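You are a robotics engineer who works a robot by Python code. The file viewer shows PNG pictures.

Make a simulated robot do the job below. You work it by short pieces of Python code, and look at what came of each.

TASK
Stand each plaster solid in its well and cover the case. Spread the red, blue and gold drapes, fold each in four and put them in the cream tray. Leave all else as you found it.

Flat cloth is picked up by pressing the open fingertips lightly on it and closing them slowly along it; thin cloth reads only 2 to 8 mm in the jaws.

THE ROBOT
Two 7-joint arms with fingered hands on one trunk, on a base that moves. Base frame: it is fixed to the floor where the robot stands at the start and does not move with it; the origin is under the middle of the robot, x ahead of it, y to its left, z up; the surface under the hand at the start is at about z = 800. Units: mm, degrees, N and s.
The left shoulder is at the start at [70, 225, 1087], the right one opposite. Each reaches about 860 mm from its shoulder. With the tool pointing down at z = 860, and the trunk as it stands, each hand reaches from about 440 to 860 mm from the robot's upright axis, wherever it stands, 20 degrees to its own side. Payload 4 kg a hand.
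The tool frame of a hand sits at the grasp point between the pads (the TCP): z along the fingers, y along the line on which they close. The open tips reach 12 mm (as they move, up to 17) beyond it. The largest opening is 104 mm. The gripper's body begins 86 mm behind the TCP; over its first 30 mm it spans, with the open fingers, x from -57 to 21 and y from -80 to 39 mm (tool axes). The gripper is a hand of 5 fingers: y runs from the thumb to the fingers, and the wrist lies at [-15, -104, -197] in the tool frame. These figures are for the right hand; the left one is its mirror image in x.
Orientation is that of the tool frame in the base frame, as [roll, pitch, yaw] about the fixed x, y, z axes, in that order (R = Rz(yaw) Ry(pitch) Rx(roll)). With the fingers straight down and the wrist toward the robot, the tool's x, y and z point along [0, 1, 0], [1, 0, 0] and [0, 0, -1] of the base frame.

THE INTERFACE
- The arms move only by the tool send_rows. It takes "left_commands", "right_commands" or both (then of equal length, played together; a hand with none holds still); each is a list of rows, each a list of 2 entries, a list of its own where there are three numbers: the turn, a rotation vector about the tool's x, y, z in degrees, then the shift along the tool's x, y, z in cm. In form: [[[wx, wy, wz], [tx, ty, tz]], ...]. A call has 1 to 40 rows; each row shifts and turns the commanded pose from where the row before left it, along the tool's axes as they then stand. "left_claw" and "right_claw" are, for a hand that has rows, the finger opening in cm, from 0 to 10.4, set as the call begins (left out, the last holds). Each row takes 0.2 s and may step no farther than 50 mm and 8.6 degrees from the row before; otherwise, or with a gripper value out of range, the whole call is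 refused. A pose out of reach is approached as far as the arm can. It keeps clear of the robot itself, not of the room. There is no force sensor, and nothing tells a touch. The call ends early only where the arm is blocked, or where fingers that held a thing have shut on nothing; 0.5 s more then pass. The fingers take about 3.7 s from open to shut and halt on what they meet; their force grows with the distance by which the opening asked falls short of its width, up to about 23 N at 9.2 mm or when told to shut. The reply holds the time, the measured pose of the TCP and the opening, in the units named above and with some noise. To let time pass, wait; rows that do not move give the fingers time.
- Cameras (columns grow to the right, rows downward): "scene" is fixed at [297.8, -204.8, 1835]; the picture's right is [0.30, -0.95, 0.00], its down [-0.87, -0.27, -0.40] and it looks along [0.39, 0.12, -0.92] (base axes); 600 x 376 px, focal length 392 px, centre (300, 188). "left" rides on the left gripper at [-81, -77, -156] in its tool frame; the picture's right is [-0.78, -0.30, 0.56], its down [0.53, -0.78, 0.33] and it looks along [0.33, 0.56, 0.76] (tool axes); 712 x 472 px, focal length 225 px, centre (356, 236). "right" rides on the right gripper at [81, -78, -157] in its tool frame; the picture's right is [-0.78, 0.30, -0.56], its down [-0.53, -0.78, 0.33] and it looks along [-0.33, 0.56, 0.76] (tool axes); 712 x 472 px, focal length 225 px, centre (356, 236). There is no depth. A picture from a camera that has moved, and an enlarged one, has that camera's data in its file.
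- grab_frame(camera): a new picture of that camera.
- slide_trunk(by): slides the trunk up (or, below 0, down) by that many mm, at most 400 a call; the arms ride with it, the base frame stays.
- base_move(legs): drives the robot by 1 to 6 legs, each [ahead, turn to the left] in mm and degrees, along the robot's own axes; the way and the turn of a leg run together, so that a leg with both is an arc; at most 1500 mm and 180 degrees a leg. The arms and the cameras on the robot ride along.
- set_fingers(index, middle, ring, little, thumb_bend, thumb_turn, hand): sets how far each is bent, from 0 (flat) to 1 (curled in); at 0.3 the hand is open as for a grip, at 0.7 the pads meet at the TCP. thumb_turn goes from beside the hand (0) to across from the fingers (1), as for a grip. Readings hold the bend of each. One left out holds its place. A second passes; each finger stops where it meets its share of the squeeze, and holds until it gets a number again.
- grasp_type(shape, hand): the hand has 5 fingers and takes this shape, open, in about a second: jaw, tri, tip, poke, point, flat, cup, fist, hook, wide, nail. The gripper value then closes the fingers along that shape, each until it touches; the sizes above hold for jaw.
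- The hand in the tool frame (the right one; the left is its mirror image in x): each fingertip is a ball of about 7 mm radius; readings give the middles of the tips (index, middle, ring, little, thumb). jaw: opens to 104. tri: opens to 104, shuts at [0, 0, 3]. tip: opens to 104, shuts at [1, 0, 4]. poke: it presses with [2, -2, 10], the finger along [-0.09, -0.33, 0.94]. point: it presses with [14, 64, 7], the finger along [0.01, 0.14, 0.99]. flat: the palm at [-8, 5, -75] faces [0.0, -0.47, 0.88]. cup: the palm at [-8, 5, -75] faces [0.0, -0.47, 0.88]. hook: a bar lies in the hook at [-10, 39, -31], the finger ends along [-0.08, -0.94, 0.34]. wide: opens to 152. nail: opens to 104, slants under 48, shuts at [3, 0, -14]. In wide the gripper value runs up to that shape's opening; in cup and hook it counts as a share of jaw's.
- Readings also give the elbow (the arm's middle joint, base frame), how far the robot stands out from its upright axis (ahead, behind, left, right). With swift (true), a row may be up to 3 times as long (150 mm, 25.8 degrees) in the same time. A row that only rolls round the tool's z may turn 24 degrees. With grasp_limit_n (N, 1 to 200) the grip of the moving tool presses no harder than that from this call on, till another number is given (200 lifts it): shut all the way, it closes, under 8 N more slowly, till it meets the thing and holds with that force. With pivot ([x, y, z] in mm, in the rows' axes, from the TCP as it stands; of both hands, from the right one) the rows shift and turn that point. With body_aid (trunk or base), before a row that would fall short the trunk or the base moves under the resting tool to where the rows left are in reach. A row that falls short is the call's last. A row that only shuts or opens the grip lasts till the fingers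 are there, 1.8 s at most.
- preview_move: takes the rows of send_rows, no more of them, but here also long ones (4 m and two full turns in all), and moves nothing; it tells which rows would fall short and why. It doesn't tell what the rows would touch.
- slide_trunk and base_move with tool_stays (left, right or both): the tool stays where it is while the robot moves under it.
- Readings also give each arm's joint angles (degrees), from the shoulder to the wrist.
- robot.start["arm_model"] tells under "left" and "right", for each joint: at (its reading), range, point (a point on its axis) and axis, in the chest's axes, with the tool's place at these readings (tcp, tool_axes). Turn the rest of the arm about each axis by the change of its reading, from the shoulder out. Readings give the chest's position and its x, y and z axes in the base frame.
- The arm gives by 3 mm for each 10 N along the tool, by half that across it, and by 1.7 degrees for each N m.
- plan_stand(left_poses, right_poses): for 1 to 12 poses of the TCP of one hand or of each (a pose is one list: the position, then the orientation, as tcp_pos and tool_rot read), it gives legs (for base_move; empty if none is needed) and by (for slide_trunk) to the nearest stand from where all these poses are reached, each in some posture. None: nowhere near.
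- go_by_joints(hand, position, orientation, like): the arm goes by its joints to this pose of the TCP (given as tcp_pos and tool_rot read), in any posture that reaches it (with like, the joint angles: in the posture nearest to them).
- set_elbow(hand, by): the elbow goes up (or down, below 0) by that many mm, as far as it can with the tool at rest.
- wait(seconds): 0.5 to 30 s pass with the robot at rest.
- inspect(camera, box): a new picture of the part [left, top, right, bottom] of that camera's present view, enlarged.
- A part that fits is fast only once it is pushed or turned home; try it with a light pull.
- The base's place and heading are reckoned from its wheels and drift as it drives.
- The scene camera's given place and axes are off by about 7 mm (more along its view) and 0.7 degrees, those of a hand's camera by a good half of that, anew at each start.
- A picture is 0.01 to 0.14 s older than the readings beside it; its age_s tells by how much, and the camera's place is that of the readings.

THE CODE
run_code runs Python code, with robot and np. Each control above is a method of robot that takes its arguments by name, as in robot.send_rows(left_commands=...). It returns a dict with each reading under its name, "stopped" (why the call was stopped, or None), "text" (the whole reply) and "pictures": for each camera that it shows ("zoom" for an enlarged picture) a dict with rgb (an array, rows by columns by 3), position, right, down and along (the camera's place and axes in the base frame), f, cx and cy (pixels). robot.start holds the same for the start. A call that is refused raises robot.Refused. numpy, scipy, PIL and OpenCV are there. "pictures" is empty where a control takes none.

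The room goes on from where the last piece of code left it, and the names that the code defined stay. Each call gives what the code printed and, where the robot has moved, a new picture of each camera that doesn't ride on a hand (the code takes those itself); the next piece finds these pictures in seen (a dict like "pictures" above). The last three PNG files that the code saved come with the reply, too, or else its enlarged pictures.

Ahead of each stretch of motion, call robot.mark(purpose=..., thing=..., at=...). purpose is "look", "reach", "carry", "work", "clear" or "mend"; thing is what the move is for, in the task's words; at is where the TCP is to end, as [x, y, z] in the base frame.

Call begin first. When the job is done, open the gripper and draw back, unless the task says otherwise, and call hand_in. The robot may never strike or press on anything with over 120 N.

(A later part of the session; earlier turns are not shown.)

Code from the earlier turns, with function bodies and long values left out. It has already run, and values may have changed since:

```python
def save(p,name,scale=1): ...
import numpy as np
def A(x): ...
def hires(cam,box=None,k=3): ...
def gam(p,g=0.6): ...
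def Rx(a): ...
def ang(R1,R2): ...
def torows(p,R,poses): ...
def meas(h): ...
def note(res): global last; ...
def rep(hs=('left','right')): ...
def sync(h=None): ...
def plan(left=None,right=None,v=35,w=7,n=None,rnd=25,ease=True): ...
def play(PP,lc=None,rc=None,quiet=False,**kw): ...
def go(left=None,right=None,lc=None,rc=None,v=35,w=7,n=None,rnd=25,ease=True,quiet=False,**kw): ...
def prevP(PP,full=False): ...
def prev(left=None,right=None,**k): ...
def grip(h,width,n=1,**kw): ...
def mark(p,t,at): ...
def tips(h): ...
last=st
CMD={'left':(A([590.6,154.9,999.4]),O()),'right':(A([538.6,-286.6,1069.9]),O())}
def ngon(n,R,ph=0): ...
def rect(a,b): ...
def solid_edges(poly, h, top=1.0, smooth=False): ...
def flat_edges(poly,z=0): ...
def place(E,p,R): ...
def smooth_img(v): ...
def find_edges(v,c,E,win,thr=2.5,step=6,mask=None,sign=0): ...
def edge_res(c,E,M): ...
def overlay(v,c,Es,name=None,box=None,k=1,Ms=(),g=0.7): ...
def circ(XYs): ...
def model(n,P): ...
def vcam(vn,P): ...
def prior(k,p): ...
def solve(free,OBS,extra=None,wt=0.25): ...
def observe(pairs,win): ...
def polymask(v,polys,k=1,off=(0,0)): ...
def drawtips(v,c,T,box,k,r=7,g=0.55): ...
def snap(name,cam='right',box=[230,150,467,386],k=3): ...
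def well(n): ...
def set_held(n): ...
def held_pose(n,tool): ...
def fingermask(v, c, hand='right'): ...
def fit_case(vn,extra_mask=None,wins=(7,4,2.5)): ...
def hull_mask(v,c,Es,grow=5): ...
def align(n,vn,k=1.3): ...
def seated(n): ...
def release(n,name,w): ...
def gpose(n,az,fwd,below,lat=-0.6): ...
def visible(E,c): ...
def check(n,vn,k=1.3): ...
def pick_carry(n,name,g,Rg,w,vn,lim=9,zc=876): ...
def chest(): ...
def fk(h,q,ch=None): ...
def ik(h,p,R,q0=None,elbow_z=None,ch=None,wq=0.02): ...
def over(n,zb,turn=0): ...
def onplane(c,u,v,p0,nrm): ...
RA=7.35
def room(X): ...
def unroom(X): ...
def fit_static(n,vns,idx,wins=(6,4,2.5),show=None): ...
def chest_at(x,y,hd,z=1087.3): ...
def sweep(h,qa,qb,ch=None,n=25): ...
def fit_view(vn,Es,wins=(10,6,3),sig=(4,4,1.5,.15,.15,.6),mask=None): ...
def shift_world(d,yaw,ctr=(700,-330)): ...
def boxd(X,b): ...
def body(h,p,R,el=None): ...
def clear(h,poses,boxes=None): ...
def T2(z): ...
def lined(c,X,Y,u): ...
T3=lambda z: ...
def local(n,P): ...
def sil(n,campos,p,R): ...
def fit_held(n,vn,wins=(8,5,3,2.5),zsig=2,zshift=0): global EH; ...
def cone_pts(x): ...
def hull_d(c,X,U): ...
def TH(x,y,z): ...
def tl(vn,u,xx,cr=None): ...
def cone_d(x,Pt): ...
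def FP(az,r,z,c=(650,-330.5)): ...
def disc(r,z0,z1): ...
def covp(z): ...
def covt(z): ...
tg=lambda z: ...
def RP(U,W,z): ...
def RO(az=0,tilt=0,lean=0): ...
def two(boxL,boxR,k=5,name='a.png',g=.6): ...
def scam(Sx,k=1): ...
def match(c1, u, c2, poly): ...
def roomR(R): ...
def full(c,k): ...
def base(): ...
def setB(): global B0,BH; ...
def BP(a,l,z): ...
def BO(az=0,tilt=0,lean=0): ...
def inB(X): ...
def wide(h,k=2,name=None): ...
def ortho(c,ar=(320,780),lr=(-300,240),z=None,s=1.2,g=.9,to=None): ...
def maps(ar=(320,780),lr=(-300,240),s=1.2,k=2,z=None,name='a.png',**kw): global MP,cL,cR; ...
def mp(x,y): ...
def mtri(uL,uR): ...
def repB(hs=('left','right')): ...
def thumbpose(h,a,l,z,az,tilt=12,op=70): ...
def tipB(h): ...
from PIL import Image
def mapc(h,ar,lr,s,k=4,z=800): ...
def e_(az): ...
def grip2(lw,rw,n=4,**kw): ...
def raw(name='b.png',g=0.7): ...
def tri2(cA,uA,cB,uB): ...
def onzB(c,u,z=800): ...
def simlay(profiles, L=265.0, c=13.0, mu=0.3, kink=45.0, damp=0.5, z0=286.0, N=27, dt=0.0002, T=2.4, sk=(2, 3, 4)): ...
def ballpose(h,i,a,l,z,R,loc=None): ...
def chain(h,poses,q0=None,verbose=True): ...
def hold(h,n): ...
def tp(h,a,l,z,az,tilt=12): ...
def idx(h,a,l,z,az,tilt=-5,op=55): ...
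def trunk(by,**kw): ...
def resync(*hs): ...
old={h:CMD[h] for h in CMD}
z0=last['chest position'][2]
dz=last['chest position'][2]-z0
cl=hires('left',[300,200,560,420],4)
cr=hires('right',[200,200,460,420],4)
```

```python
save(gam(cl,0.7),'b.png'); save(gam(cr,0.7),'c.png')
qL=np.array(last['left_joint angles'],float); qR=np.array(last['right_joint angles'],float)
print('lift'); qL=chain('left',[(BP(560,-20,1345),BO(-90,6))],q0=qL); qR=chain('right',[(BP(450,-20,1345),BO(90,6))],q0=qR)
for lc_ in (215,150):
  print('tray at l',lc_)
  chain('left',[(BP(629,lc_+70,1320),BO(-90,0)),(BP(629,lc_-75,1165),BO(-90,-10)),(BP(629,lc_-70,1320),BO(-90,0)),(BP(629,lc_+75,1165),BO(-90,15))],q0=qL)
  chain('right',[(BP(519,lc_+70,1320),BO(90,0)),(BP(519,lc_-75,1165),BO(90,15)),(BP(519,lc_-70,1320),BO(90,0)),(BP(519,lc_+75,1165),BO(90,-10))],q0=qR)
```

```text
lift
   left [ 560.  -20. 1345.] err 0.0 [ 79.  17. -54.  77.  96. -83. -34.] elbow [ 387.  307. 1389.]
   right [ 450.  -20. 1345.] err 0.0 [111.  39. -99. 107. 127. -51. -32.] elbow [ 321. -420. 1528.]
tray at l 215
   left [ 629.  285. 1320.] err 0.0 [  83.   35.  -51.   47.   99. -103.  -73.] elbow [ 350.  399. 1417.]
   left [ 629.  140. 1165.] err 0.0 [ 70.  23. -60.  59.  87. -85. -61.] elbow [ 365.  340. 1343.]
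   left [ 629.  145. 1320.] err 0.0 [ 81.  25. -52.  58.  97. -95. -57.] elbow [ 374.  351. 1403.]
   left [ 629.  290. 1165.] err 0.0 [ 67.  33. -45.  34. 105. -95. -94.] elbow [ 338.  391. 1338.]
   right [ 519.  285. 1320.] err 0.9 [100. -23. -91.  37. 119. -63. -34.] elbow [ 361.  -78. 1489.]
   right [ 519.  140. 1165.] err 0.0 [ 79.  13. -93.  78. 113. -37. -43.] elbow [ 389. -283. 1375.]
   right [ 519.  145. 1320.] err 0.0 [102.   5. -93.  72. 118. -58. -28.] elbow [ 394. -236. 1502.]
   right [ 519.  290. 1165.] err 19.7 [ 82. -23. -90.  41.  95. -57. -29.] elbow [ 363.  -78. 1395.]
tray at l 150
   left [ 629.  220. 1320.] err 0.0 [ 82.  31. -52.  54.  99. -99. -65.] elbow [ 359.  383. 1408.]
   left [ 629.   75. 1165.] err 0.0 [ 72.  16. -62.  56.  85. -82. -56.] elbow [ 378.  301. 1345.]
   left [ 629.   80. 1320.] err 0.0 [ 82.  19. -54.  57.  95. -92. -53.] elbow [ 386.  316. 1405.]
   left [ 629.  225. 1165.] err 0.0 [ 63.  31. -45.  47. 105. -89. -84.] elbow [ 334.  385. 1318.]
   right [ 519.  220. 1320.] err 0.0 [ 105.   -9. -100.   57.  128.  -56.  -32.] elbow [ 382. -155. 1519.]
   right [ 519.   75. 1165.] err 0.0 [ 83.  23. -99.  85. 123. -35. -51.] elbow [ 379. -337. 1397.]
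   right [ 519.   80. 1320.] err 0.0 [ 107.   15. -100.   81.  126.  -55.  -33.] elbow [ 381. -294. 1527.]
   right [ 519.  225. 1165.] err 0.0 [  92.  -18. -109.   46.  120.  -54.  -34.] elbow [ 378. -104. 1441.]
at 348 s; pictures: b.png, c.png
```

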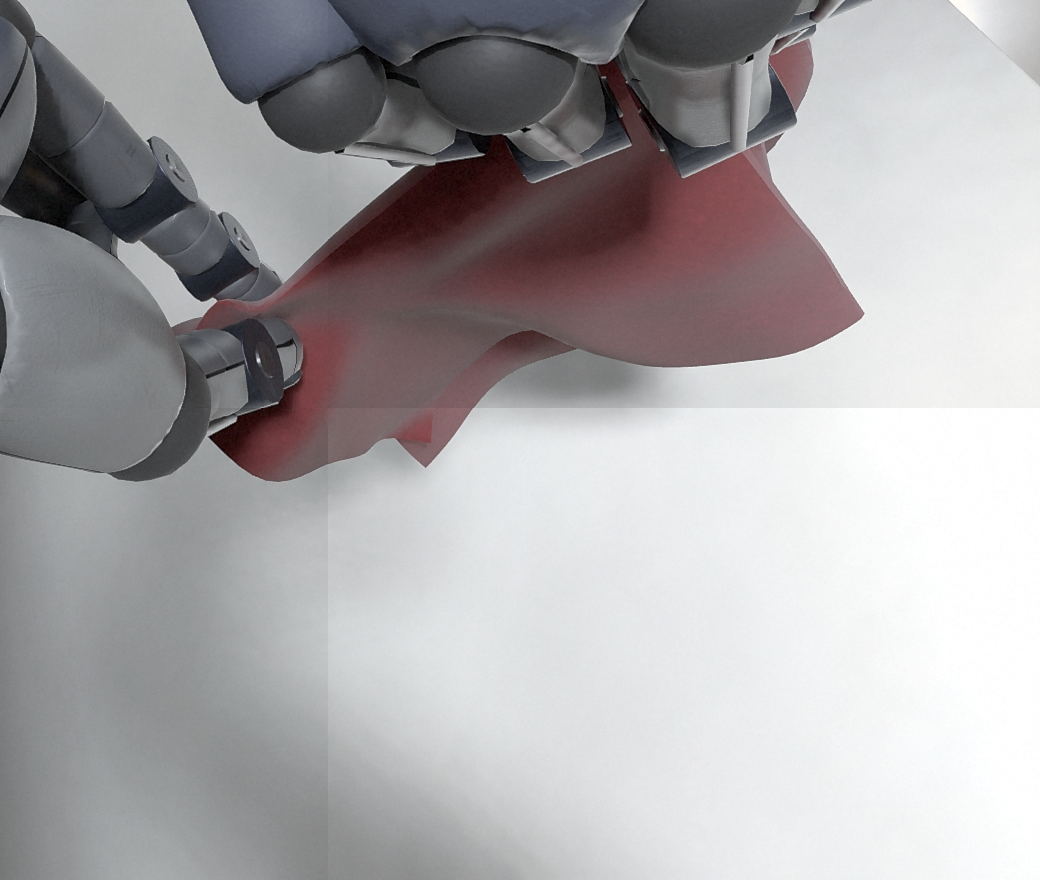

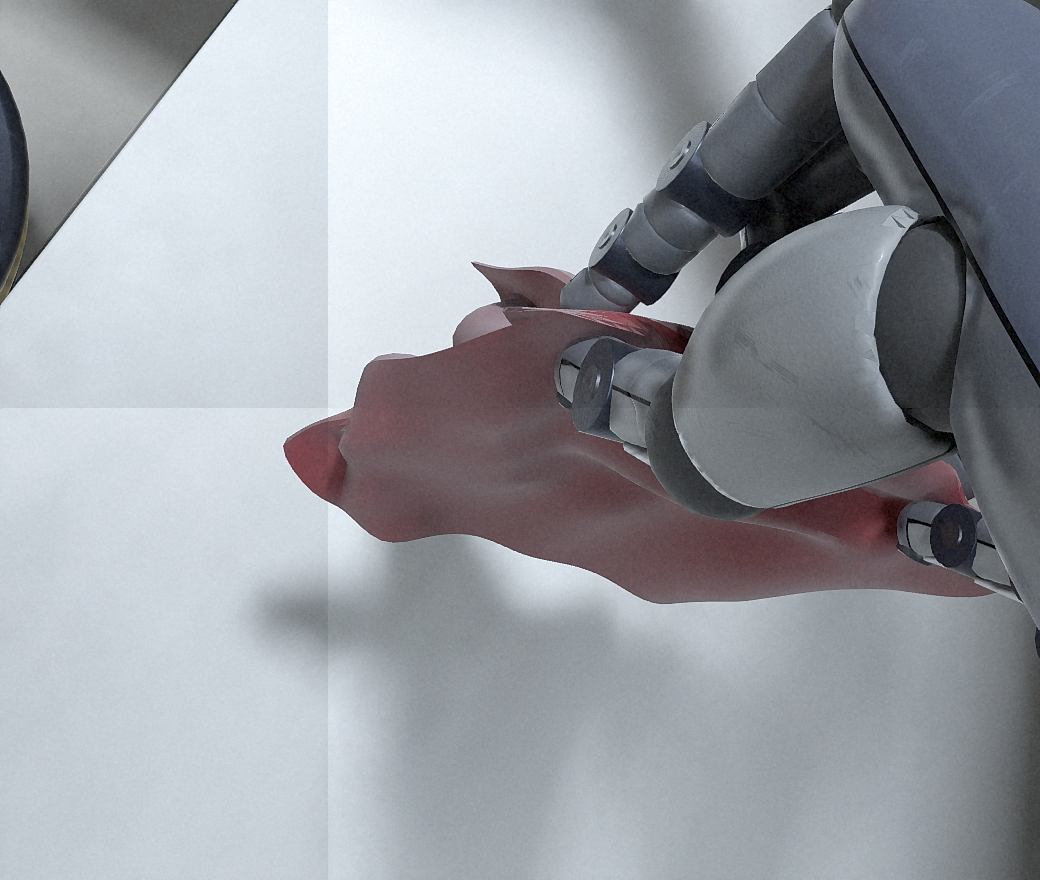

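```python
for h in ('left','right'): CMD[h]=(CMD[h][0]+[0,0,-1.2],CMD[h][1])
PP=plan(left=[(BP(621,-38,1312),BO(-90,0))],right=[(BP(511,-37,1312),BO(90,0))],v=28); prevP(PP)
mark('carry','red drape',RP(751,-212,1312))
play(PP); repB()
x,y,hd=last['robot x, y, heading']; print(room(np.array([x,y,0])),hd-RA)
```

```text
preview 12 rows: every row is in reach
t 351.1 stopped: None
  left [ 132.9 -890.4 1312.9] err [-0.4  1.4  0.9] 0.1 w 0.0 elb [389.0, -644.0, 1408.0] q [83, 6, -56, 53, 90, -86, -46]
  right [ 124.6 -781.6 1312.7] err [0.7 0.6 0.7] 0.3 w 0.7 elb [-246.0, -648.0, 1520.0] q [108, 34, -102, 93, 127, -57, -40]
  left B [ 619.5  -38.2 1312.9] err [-1.5 -0.2  0.9] w 0.0 elbow room [ 303. -688. 1408.] q [83, 6, -56, 53, 90, -86, -46]
  right B [ 510.4  -36.3 1312.7] err [-0.6  0.7  0.7] w 0.7 elbow room [-327. -611. 1520.] q [108, 34, -102, 93, 127, -57, -40]
[  77.6 -280.3    0. ] -91.94999999999999
at 351 s; pictures: scene
```

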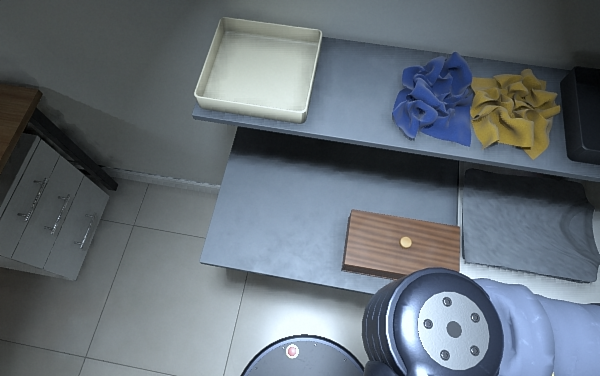

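```python
def base(legs,**kw):
    r=robot.base_move(legs=legs,**kw); note(r); setB(); 
    for h in ('left','right'): sync(h)
    x,y,hd=last['robot x, y, heading']; print('base',r['stopped'],np.round(room(np.array([x,y,0])),1),round(hd-RA,2)); return r
def roompose():
    x,y,hd=last['robot x, y, heading']; P=room(np.array([x,y,0])); return P[0],P[1],hd-RA
def fwd(pose,legs):
    U,W,h=pose
    for d,t in legs:
        c=d*np.sinc(t/360); m=np.radians(h+t/2); U+=c*np.cos(m); W+=c*np.sin(m); h+=t
    return np.round([U,W,h],1)
legs=[[-163,91.95],[264,0]]
print(fwd(roompose(),legs))
base(legs)
repB(); raw()
```

```text
[ 240.1 -175.3    0. ]
Traceback (most recent call last):
  File "code172", line 14, in <module>
    base(legs)
    ~~~~^^^^^^
  File "code172", line 2, in base
    r=robot.base_move(legs=legs,**kw); note(r); setB();
                                                ~~~~^^
  File "code105", line 6, in setB
    B0,BH=base();print('base room',room(B0),round(BH-RA,1))
          ~~~~^^
TypeError: base() missing 1 required positional argument: 'legs'
at 359 s; pictures: scene
```

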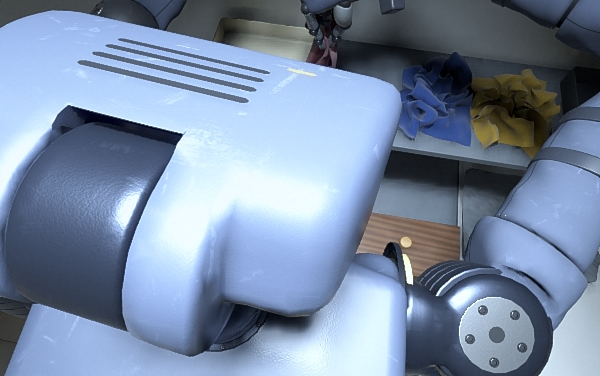

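```python
def base():
    x,y,hd=last['robot x, y, heading']; return np.array([x,y,0.]),hd
def drive(legs,**kw):
    r=robot.base_move(legs=legs,**kw); note(r); setB(); resync(); print('drive',r['stopped'],np.round(roompose(),1)); return r
print(last['stopped']); setB(); resync(); repB(); raw()
print(np.round(roompose(),1), room(meas('left')[0]), room(meas('right')[0]))
```

```text
None
base room [ 248.5 -166.7    0. ] 2.0
  left B [ 617.5  -38.2 1310.9] err [ 0.  0. -1.] w 0.0 elbow room [ 633.   87. 1407.] q [83, 6, -56, 53, 90, -86, -46]
  right B [ 508.   -36.8 1312.3] err [ 0.  0. -1.] w 0.7 elbow room [ 601. -548. 1519.] q [108, 34, -102, 93, 127, -57, -40]
[ 248.5 -166.7    2. ] [ 867.  -183.8 1310.9] [ 757.5 -186.1 1312.3]
at 359 s; pictures: b.png
```

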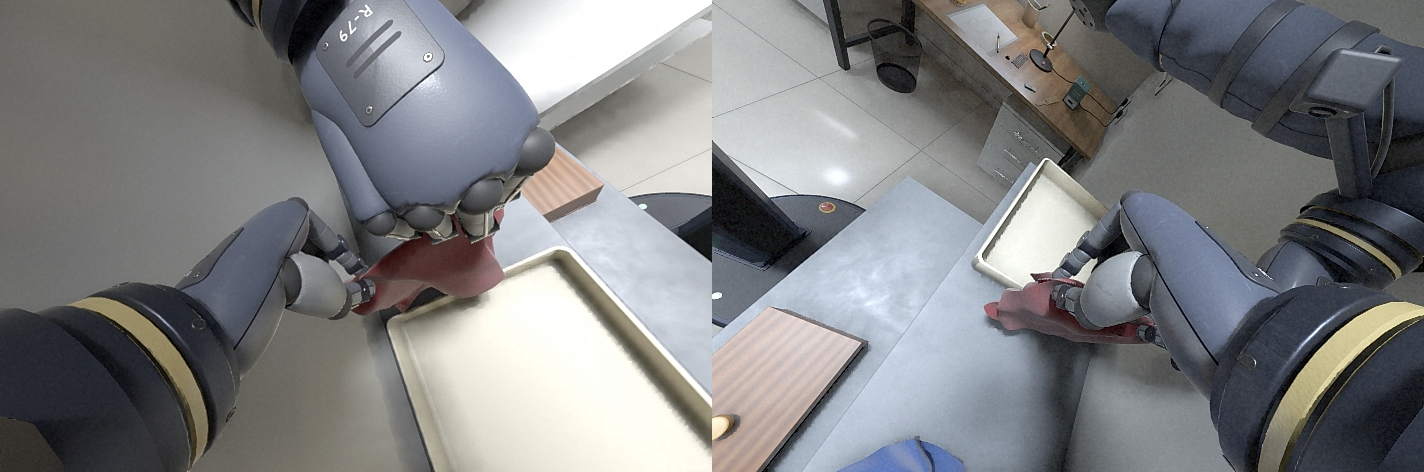

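```python
maps(ar=(400,740),lr=(-160,260),s=1.5,z=1184)
cl=hires('left',[330,200,560,380],4); cr=hires('right',[230,200,460,380],4)
Image.fromarray(np.hstack([gam(cl,0.7)['rgb'],gam(cr,0.7)['rgb']])).save('c.png')
print(inB(cl['position']),inB(cr['position']))
```

```text
[ 536.2   38.1 1466.7] [ 425.4 -115.7 1470.2]
at 359 s; pictures: a.png, c.png
```

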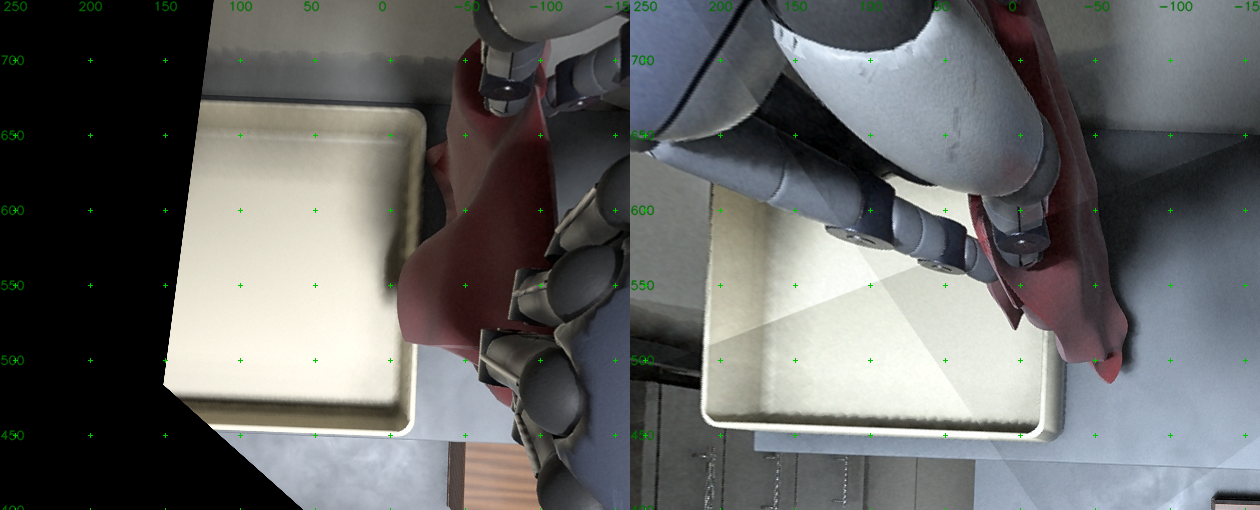

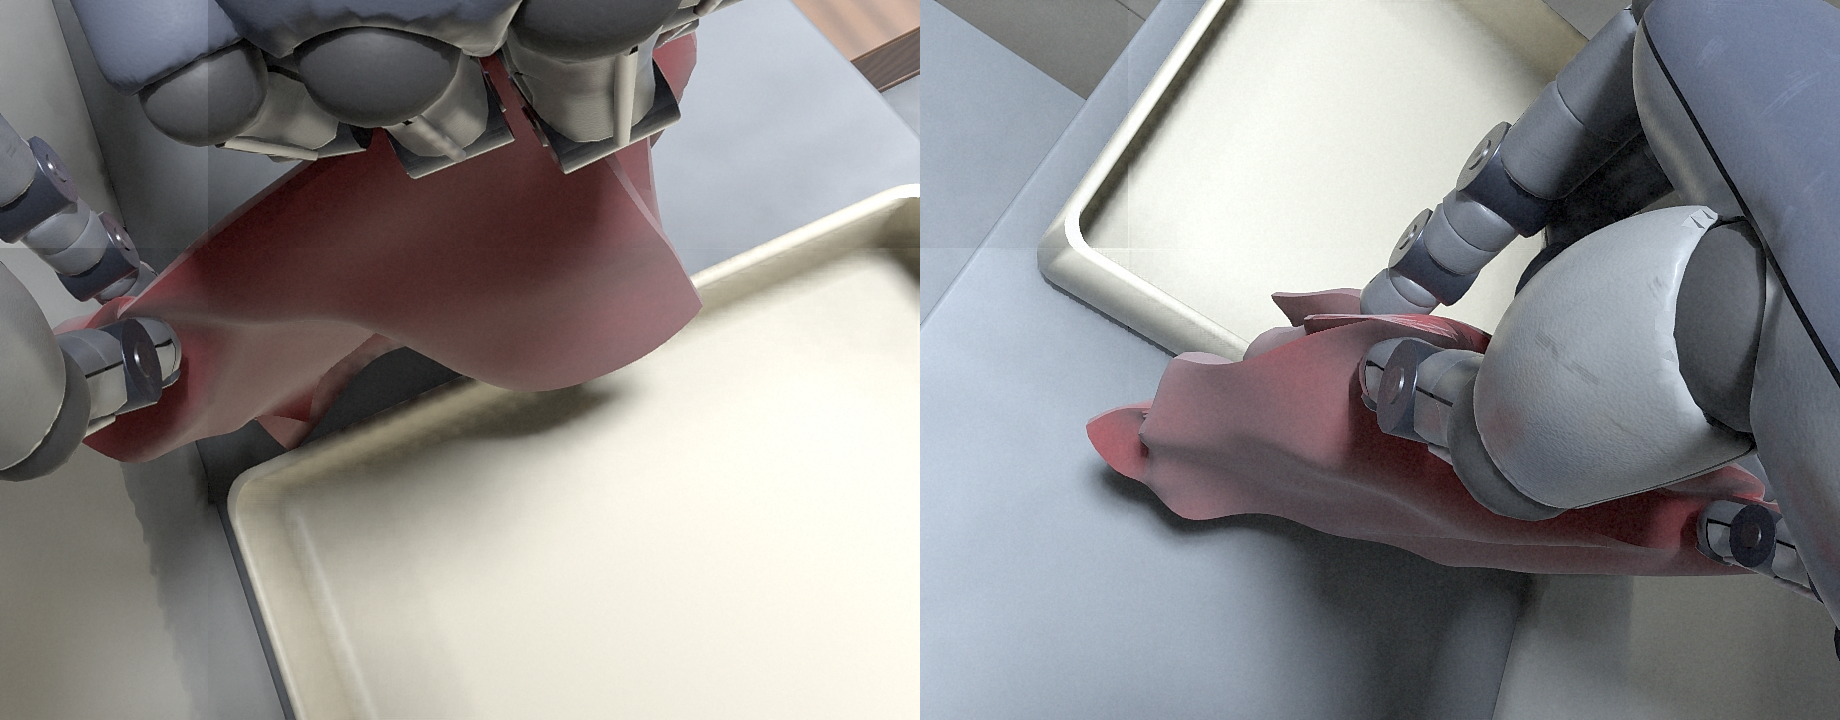

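```python
def traypath(pts,a_near,sep,rot=-2.0,l_ref=94,tl=(0,10)):
    LL=[];RR=[]
    for i,(l,z) in enumerate(pts):
        f=i/(len(pts)-1); a=a_near-(l-l_ref)*np.tan(np.radians(rot))
        RR.append((BP(a,l,z),BO(90+rot,0))); LL.append((BP(a+sep*np.cos(np.radians(rot)),l+sep*np.sin(np.radians(rot)),z),BO(-90+rot,tl[0]+(tl[1]-tl[0])*f)))
    return LL,RR
pts=[(-60,1290),(-18,1268),(42,1228),(97,1192),(132,1171),(146,1163)]
LL,RR=traypath(pts,499,109.5)
PP=plan(left=LL,right=RR,v=16,rnd=15); prevP(PP)
k=len(PP['left']); print(k)
mark('carry','red drape',RR[-1][0])
play(PP); repB(); raw(); maps(ar=(400,740),lr=(-160,260),s=1.5,z=1148)
```

```text
preview 20 rows: every row is in reach
20
t 363.5 stopped: None
  left [ 844.7  105.3 1163.5] err [-2.4 -0.1  0.5] 0.2 w 0.0 elb [536.0, 281.0, 1305.0] q [61, 28, -48, 60, 99, -84, -72]
  right [ 736.8   91.8 1163.6] err [-1.6  0.3  0.6] 0.2 w 0.7 elb [696.0, -299.0, 1452.0] q [94, 4, -109, 77, 114, -38, -27]
  left B [ 607.9  142.4 1163.5] err [-2.3  0.3  0.5] w 0.0 elbow room [ 568.  210. 1305.] q [61, 28, -48, 60, 99, -84, -72]
  right B [ 499.2  146.5 1163.6] err [-1.6  0.5  0.6] w 0.7 elbow room [ 652. -386. 1452.] q [94, 4, -109, 77, 114, -38, -27]
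at 363 s; pictures: scene, b.png, a.png
```

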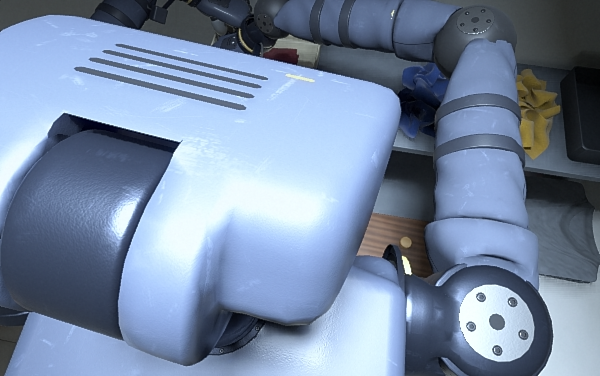

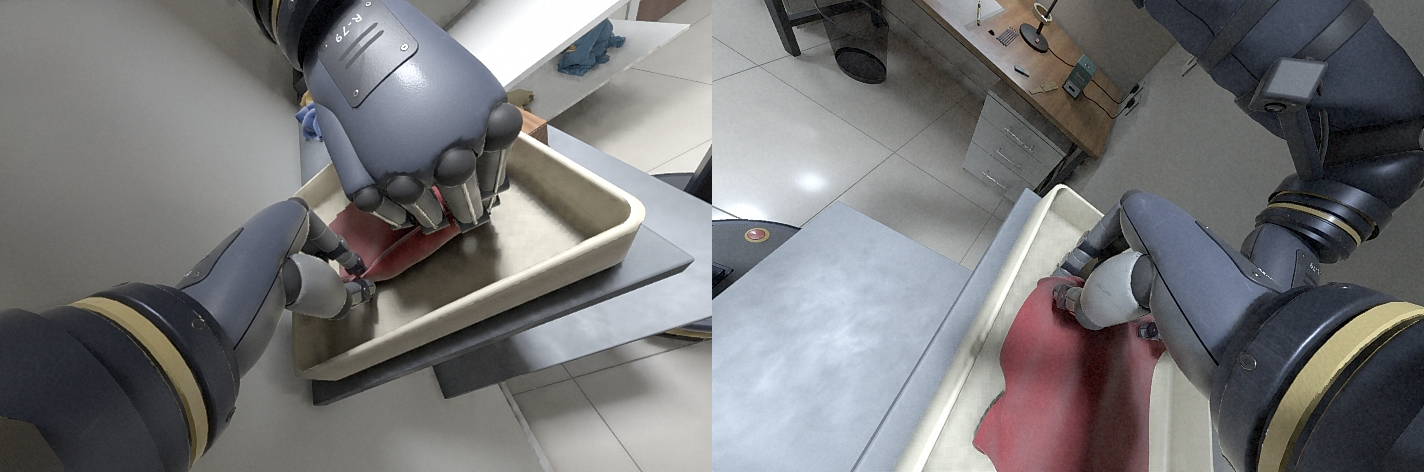

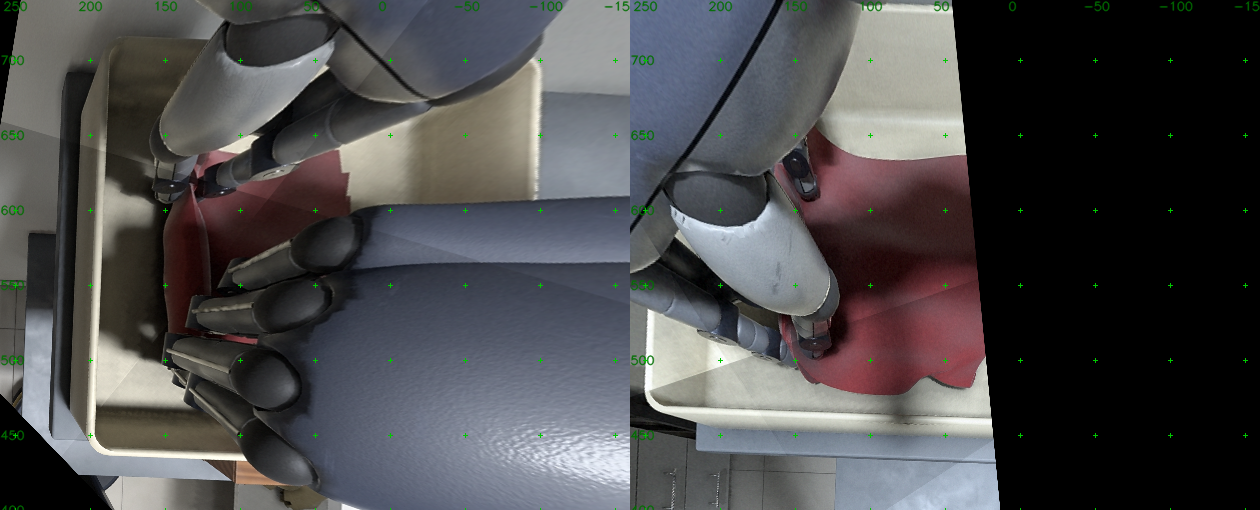

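```python
def off(h,da,dl,dz,R=None):
    p,R0=CMD[h]; return (p+(BP(da,dl,dz)-BP(0,0,0)),R0 if R is None else R)
mark('clear','red drape',BP(500,130,1260))
PP=plan(left=[off('left',0,8,3)],right=[off('right',0,8,3)],n=5,ease=False)
P2={h:[ (PP[h][-1][0]+np.array([0,0,dz]),PP[h][-1][1]) for dz in (8,22,42,64,80,88)] for h in PP}
play({h:PP[h]+P2[h] for h in PP},lc=32,rc=32)
repB(); raw(); maps(ar=(400,740),lr=(-160,260),s=1.5,z=1148)
```

```text
t 366.2 stopped: None
  left [ 843.9  113.4 1254.1] err [-1.9  0.1  0.1] 0.4 w 32.8 elb [546.0, 292.0, 1345.0] q [69, 30, -47, 63, 101, -90, -64]
  right [ 735.7  100.  1254.4] err [-1.4  0.6  0.4] 0.2 w 33.6 elb [690.0, -300.0, 1503.0] q [102, 5, -105, 78, 120, -45, -25]
  left B [ 608.4  150.6 1254.1] err [-1.8  0.4  0.1] w 32.8 elbow room [ 579.  220. 1345.] q [69, 30, -47, 63, 101, -90, -64]
  right B [ 499.5  154.8 1254.4] err [-1.3  0.8  0.4] w 33.6 elbow room [ 646. -386. 1503.] q [102, 5, -105, 78, 120, -45, -25]
at 366 s; pictures: scene, b.png, a.png
```

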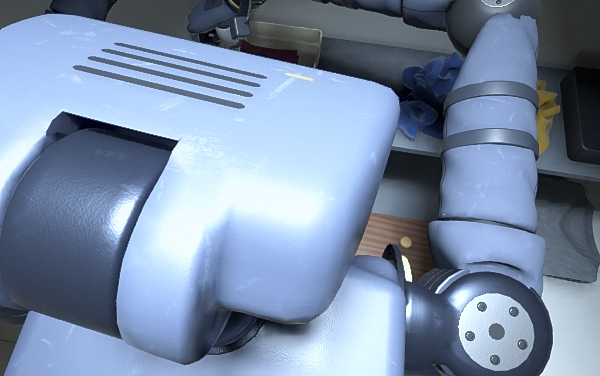

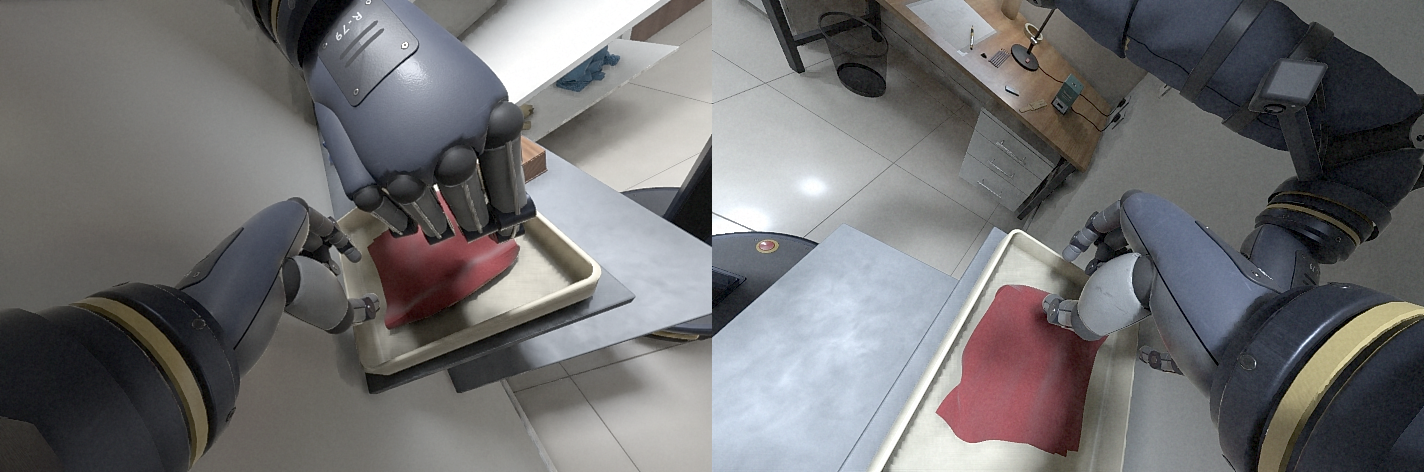

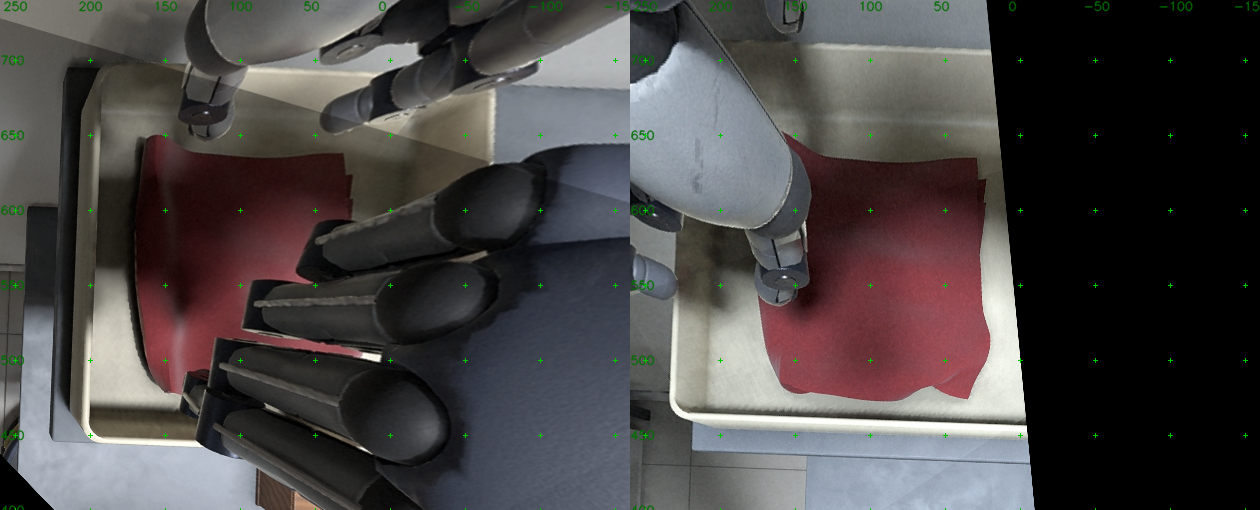

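```python
LL=[(BP(590,165,1285),BO(-80,10)),(BP(480,130,1300),BO(-20,12))]
RR=[(BP(480,60,1290),BO(75,4)),(BP(450,-110,1300),BO(40,12))]
PP=plan(left=LL,right=RR,v=32,rnd=40); prevP(PP)
mark('reach','blue drape',RP(730,-490,1200))
play(PP,lc=50,rc=50); repB(); raw(); maps(ar=(400,740),lr=(-560,260),s=0.9,z=1148)
```

```text
preview 13 rows: every row is in reach
t 369.2 stopped: None
  left [ 718.2   72.8 1300.3] err [-2.3  0.4  0.3] 0.3 w 48.4 elb [458.0, 367.0, 1337.0] q [60, 49, -49, 134, 48, -85, 50]
  right [ 727.2 -168.6 1299.6] err [-2.5  0.7 -0.4] 0.1 w 49.4 elb [576.0, -579.0, 1550.0] q [127, 56, -125, 135, 62, -37, 56]
  left B [ 477.8  130.8 1300.3] err [-2.2  0.8  0.3] w 48.4 elbow room [ 501.  305. 1337.] q [60, 49, -49, 134, 48, -85, 50]
  right B [ 447.7 -108.9 1299.6] err [-2.3  1.1 -0.4] w 49.4 elbow room [ 497. -648. 1550.] q [127, 56, -125, 135, 62, -37, 56]
at 369 s; pictures: scene, b.png, a.png
```

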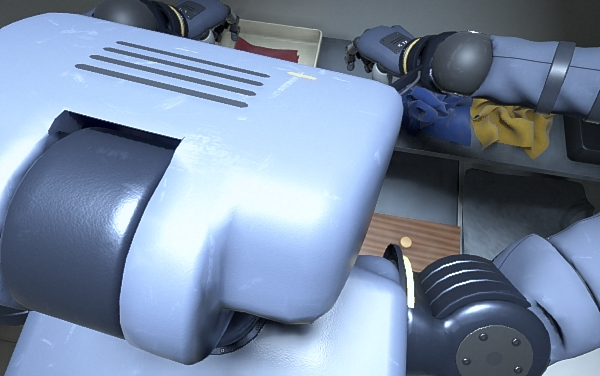

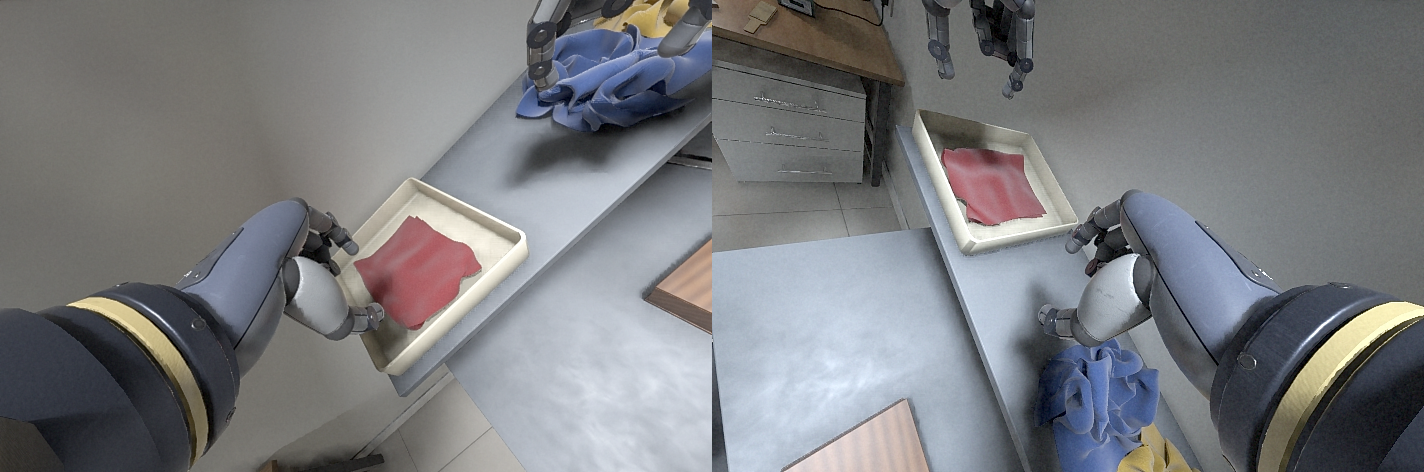

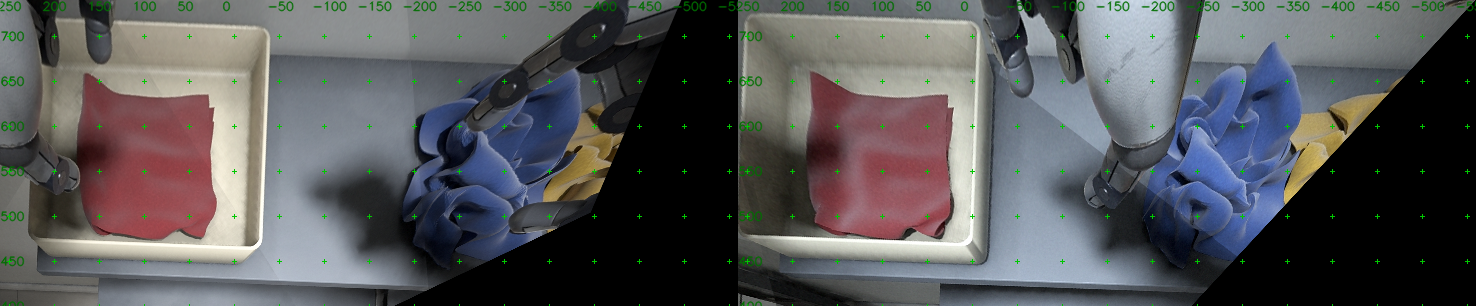

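```python
drive([[0,-29]])
repB(); raw(); maps(ar=(460,780),lr=(-260,160),s=1.6,k=3,z=1148)
```

```text
base room [ 247.1 -169.9    0. ] -28.0
drive None [ 247.1 -169.9  -28. ]
  left B [ 478.8  134.4 1300.1] err [ 0.  0. -1.] w 48.4 elbow room [ 702.  115. 1337.] q [60, 49, -49, 134, 48, -85, 50]
  right B [ 449.8 -105.1 1299. ] err [ 0.  0. -1.] w 49.4 elbow room [ 226. -711. 1548.] q [127, 56, -124, 135, 62, -37, 56]
at 371 s; pictures: scene, b.png, a.png
```

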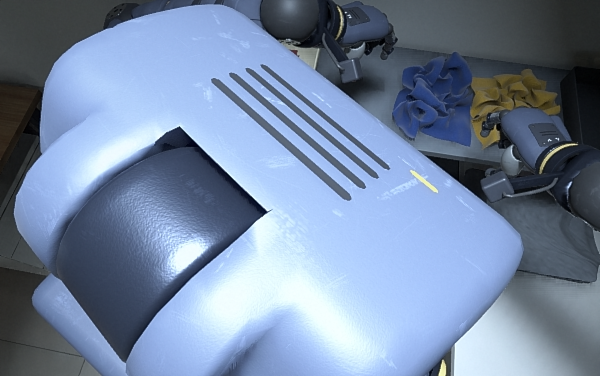

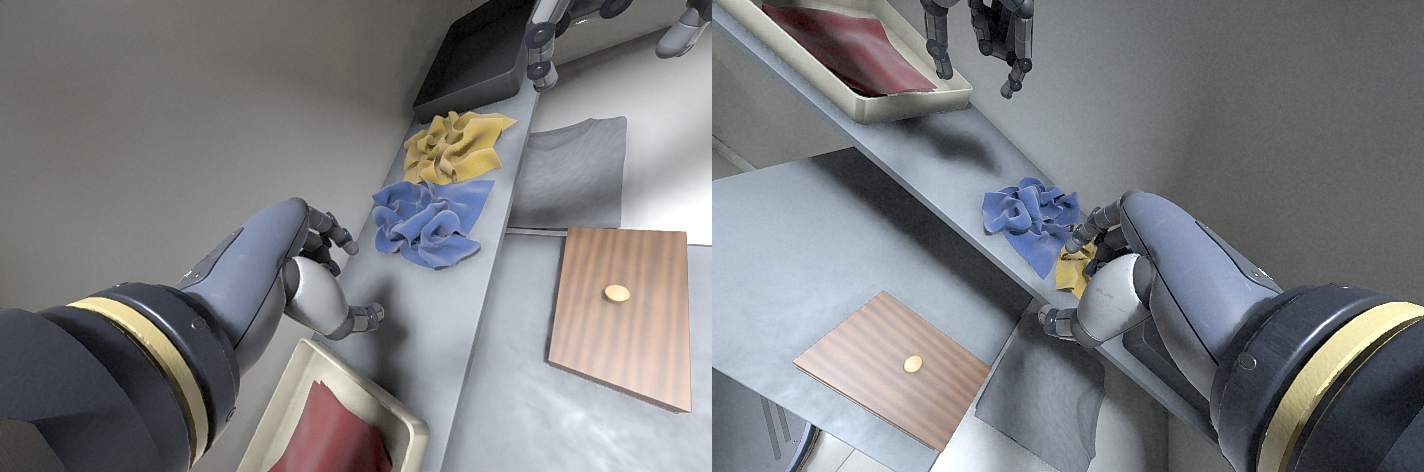

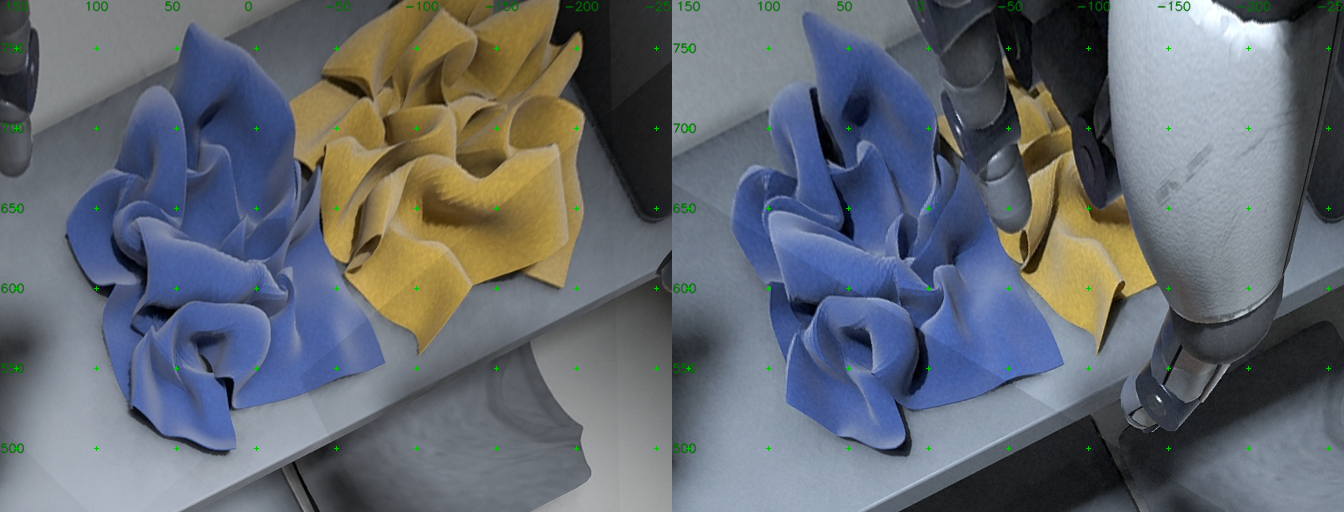

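```python
cl=hires('left',[362,165,510,285],6); cr=hires('right',[255,165,390,290],6)
save(gam(cl,0.7),'b.png'); save(gam(cr,0.7),'c.png')
r=robot.inspect(camera='scene',box=[385,45,485,150]); z=r['pictures']['zoom']; print(z['rgb'].shape)
im=Image.fromarray((255*(z['rgb']/255.)**0.7).astype(np.uint8)); im=im.resize((im.width*2,im.height*2),Image.LANCZOS); im.save('a.png')
```

```text
(376, 600, 3)
at 371 s; pictures: b.png, c.png, a.png
```

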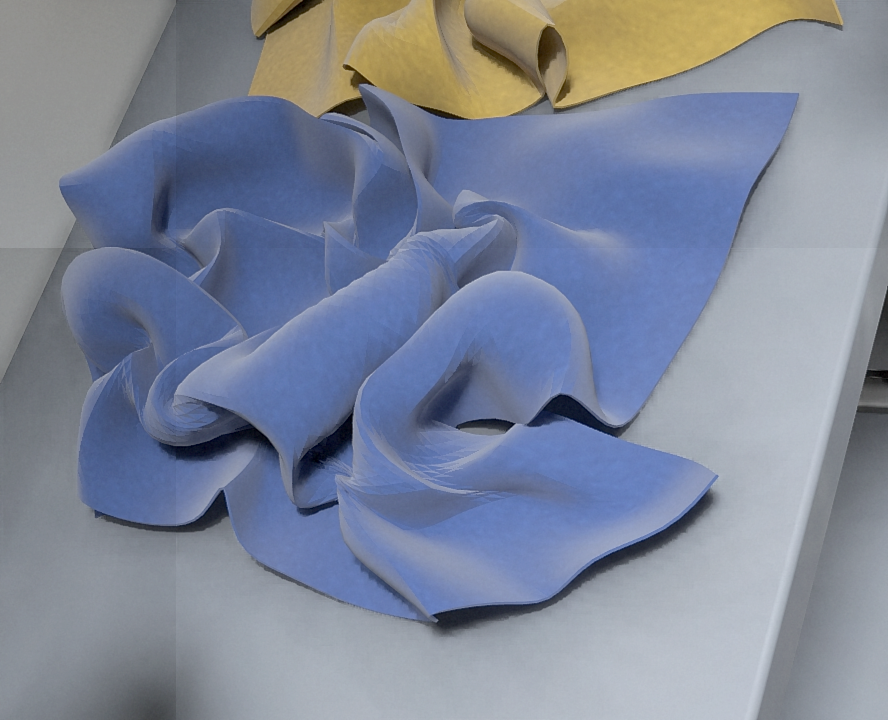

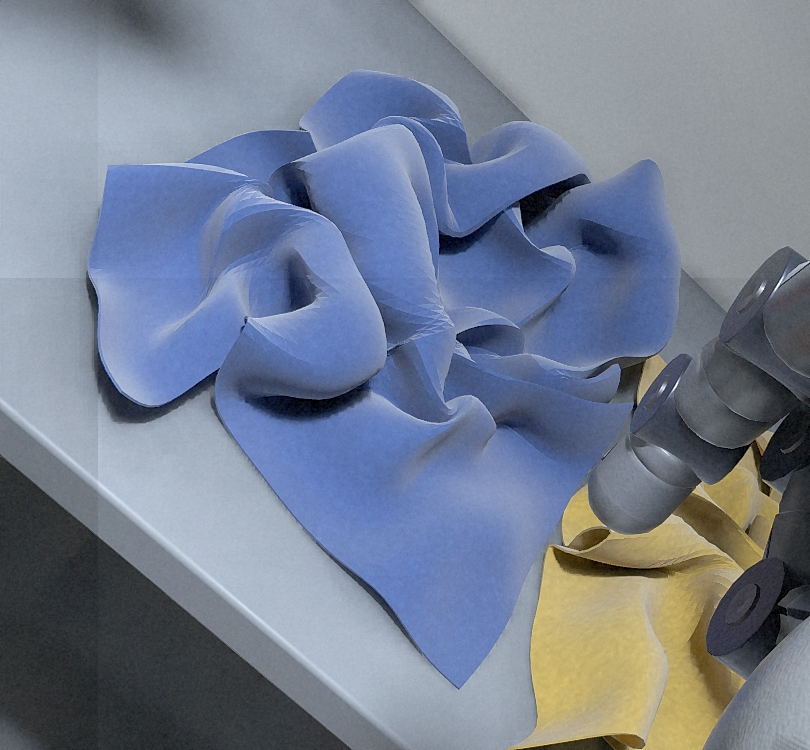

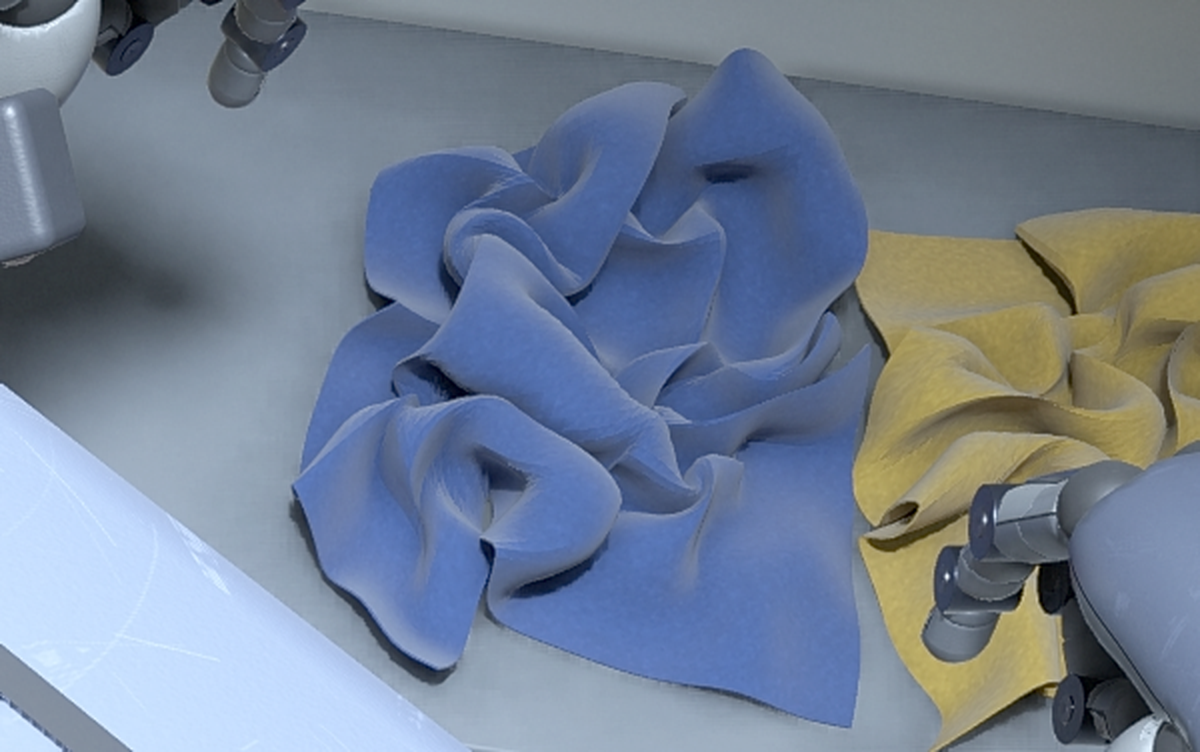

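```python
cs=z
def tri3(*obs):
    A_=np.zeros((3,3));b=np.zeros(3);rs=[]
    for c,u in obs:
        d=np.array(c['along'])+np.array(c['right'])*(u[0]-c['cx'])/c['f']+np.array(c['down'])*(u[1]-c['cy'])/c['f']; d/=np.linalg.norm(d)
        M=np.eye(3)-np.outer(d,d); o=np.array(c['position'],float); A_+=M; b+=M@o; rs.append((M,o))
    P=np.linalg.solve(A_,b); return np.round(inB(P),1),[round(float(np.linalg.norm(M@(P-o))),1) for M,o in rs]
for nm,uL,uR in [('FR',(798,94),(459,688)),('FL',(436,617),(107,166)),('turn',(717,478),(158,406)),('edge mid',(545,600),(88,272)),('left ridge',(338,477),(247,181)),('front low',(620,428),(218,410)),('loop up',(560,396),(247,320)),('low layer',(226,490),(308,133))]:
    print(nm,tri3((cl,uL),(cr,uR)))
for u in ((250,555),(330,590),(410,617)): print(onzB(cl,u,1141))
print([onzB(cl,u,1139) for u in ((888,215),(757,715))],[onzB(cr,u,1139) for u in ((0,405),(400,745))])
```

```text
FR (array([ 562.5,  -82.4, 1136.3]), [0.6, 0.6])
FL (array([ 514.5,   78.5, 1167.1]), [1.5, 1.5])
turn (array([ 503.7,   15.3, 1149.5]), [1.8, 1.8])
edge mid (array([ 509.2,   59. , 1147.3]), [2.4, 2.4])
left ridge (array([ 553.1,   68.2, 1172.6]), [3.5, 3.5])
front low (array([ 530.4,   14.9, 1140.3]), [1.6, 1.6])
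loop up (array([ 527. ,   24.2, 1172.8]), [1.0, 1.0])
low layer (array([ 585.2,   87.4, 1166.5]), [0.4, 0.4])
[ 586.    95.6 1141. ]
[ 559.6   88.5 1141. ]
[ 537.5   80.6 1141. ]
[array([ 521.4,  -59. , 1139. ]), array([ 466.5,   50.7, 1139. ])] [array([ 472.5,   28.7, 1139. ]), array([ 533. ,  -89.6, 1139. ])]
at 371 s; pictures: none, as the robot has not moved
```

```python
def tpo(h,a,l,z,az,tilt,op): 
    R=BO(az,tilt);return (BP(a,l,z)-R@A([0,-(op/2+7.0),3.6]),R)
Rp=np.array([563.,-73.])+29*e_(60)
RR=[(BP(Rp[0]-25,Rp[1]-25,1225),BO(56,4)),(BP(*Rp,1185),BO(60,0))]
LL=[tpo('left',500,80,1225,-75,24,45),tpo('left',514,60,1192,-92,28,45)]
clear('left',LL+[tpo('left',515,57,1147,-92,28,45),tpo('left',497,150,1147,-70,20,45)]); clear('right',RR+[(BP(*Rp,1152),BO(60,0))])
chain('left',LL); chain('right',RR)
PP=plan(left=LL,right=RR,v=26,rnd=25); prevP(PP)
```

```text
clearance left {'shelf': (59, 3), 'tray': (60, 3), 'shelf2': (587, 2), 'cover': (304, 2)}
clearance right {'shelf': (36, 2), 'tray': (264, 2), 'shelf2': (442, 0), 'cover': (295, 2)}
   left [ 507.   55. 1240.] err 0.0 [ 42.  35. -34. 107.  86. -65. -31.] elbow [ 261.  407. 1242.]
   left [ 513.   36. 1209.] err 0.0 [ 43.  26. -34.  90.  99. -75. -56.] elbow [ 281.  364. 1229.]
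   right [ 553.  -73. 1225.] err 0.0 [ 104.   41. -112.  102.   95.  -34.    4.] elbow [ 325. -424. 1493.]
   right [ 578.  -48. 1185.] err 0.0 [  97.   32. -110.   90.  100.  -37.   -6.] elbow [ 356. -382. 1468.]
preview 13 rows: every row is in reach
at 371 s; pictures: scene
```

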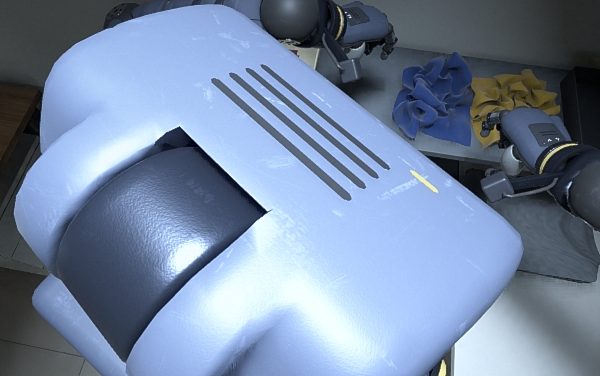

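```python
mark('reach','blue drape',BP(*Rp,1152))
play(PP,lc=45,rc=45); repB(); print(tipB('left'),tipB('right'))
cl2=hires('left',[300,200,500,400],5); cr2=hires('right',[212,200,412,400],5)
save(gam(cl2,0.7),'b.png'); save(gam(cr2,0.7),'c.png')
```

```text
t 374.2 stopped: None
  left [ 758.6 -285.1 1208.2] err [-1.1 -1.  -0.8] 0.3 w 45.0 elb [678.0, 135.0, 1269.0] q [50, 34, -49, 90, 110, -64, -59]
  right [ 790.  -385.9 1183.6] err [-0.5 -1.  -1.4] 0.4 w 45.1 elb [470.0, -614.0, 1491.0] q [102, 30, -118, 90, 107, -32, -8]
  left B [ 512.5   34.3 1208.2] err [-0.7 -1.3 -0.8] w 45.0 elbow room [ 690.   47. 1269.] q [50, 34, -49, 90, 110, -64, -59]
  right B [ 577.4  -49.  1183.6] err [-0.1 -1.1 -1.4] w 45.1 elbow room [ 388. -669. 1491.] q [102, 30, -118, 90, 107, -32, -8]
[[ 511.5    6.2 1218.8]
 [ 513.4   59.1 1191.8]] [[ 591.2  -23.9 1180. ]
 [ 561.7  -76.1 1180.1]]
at 374 s; pictures: scene, b.png, c.png
```

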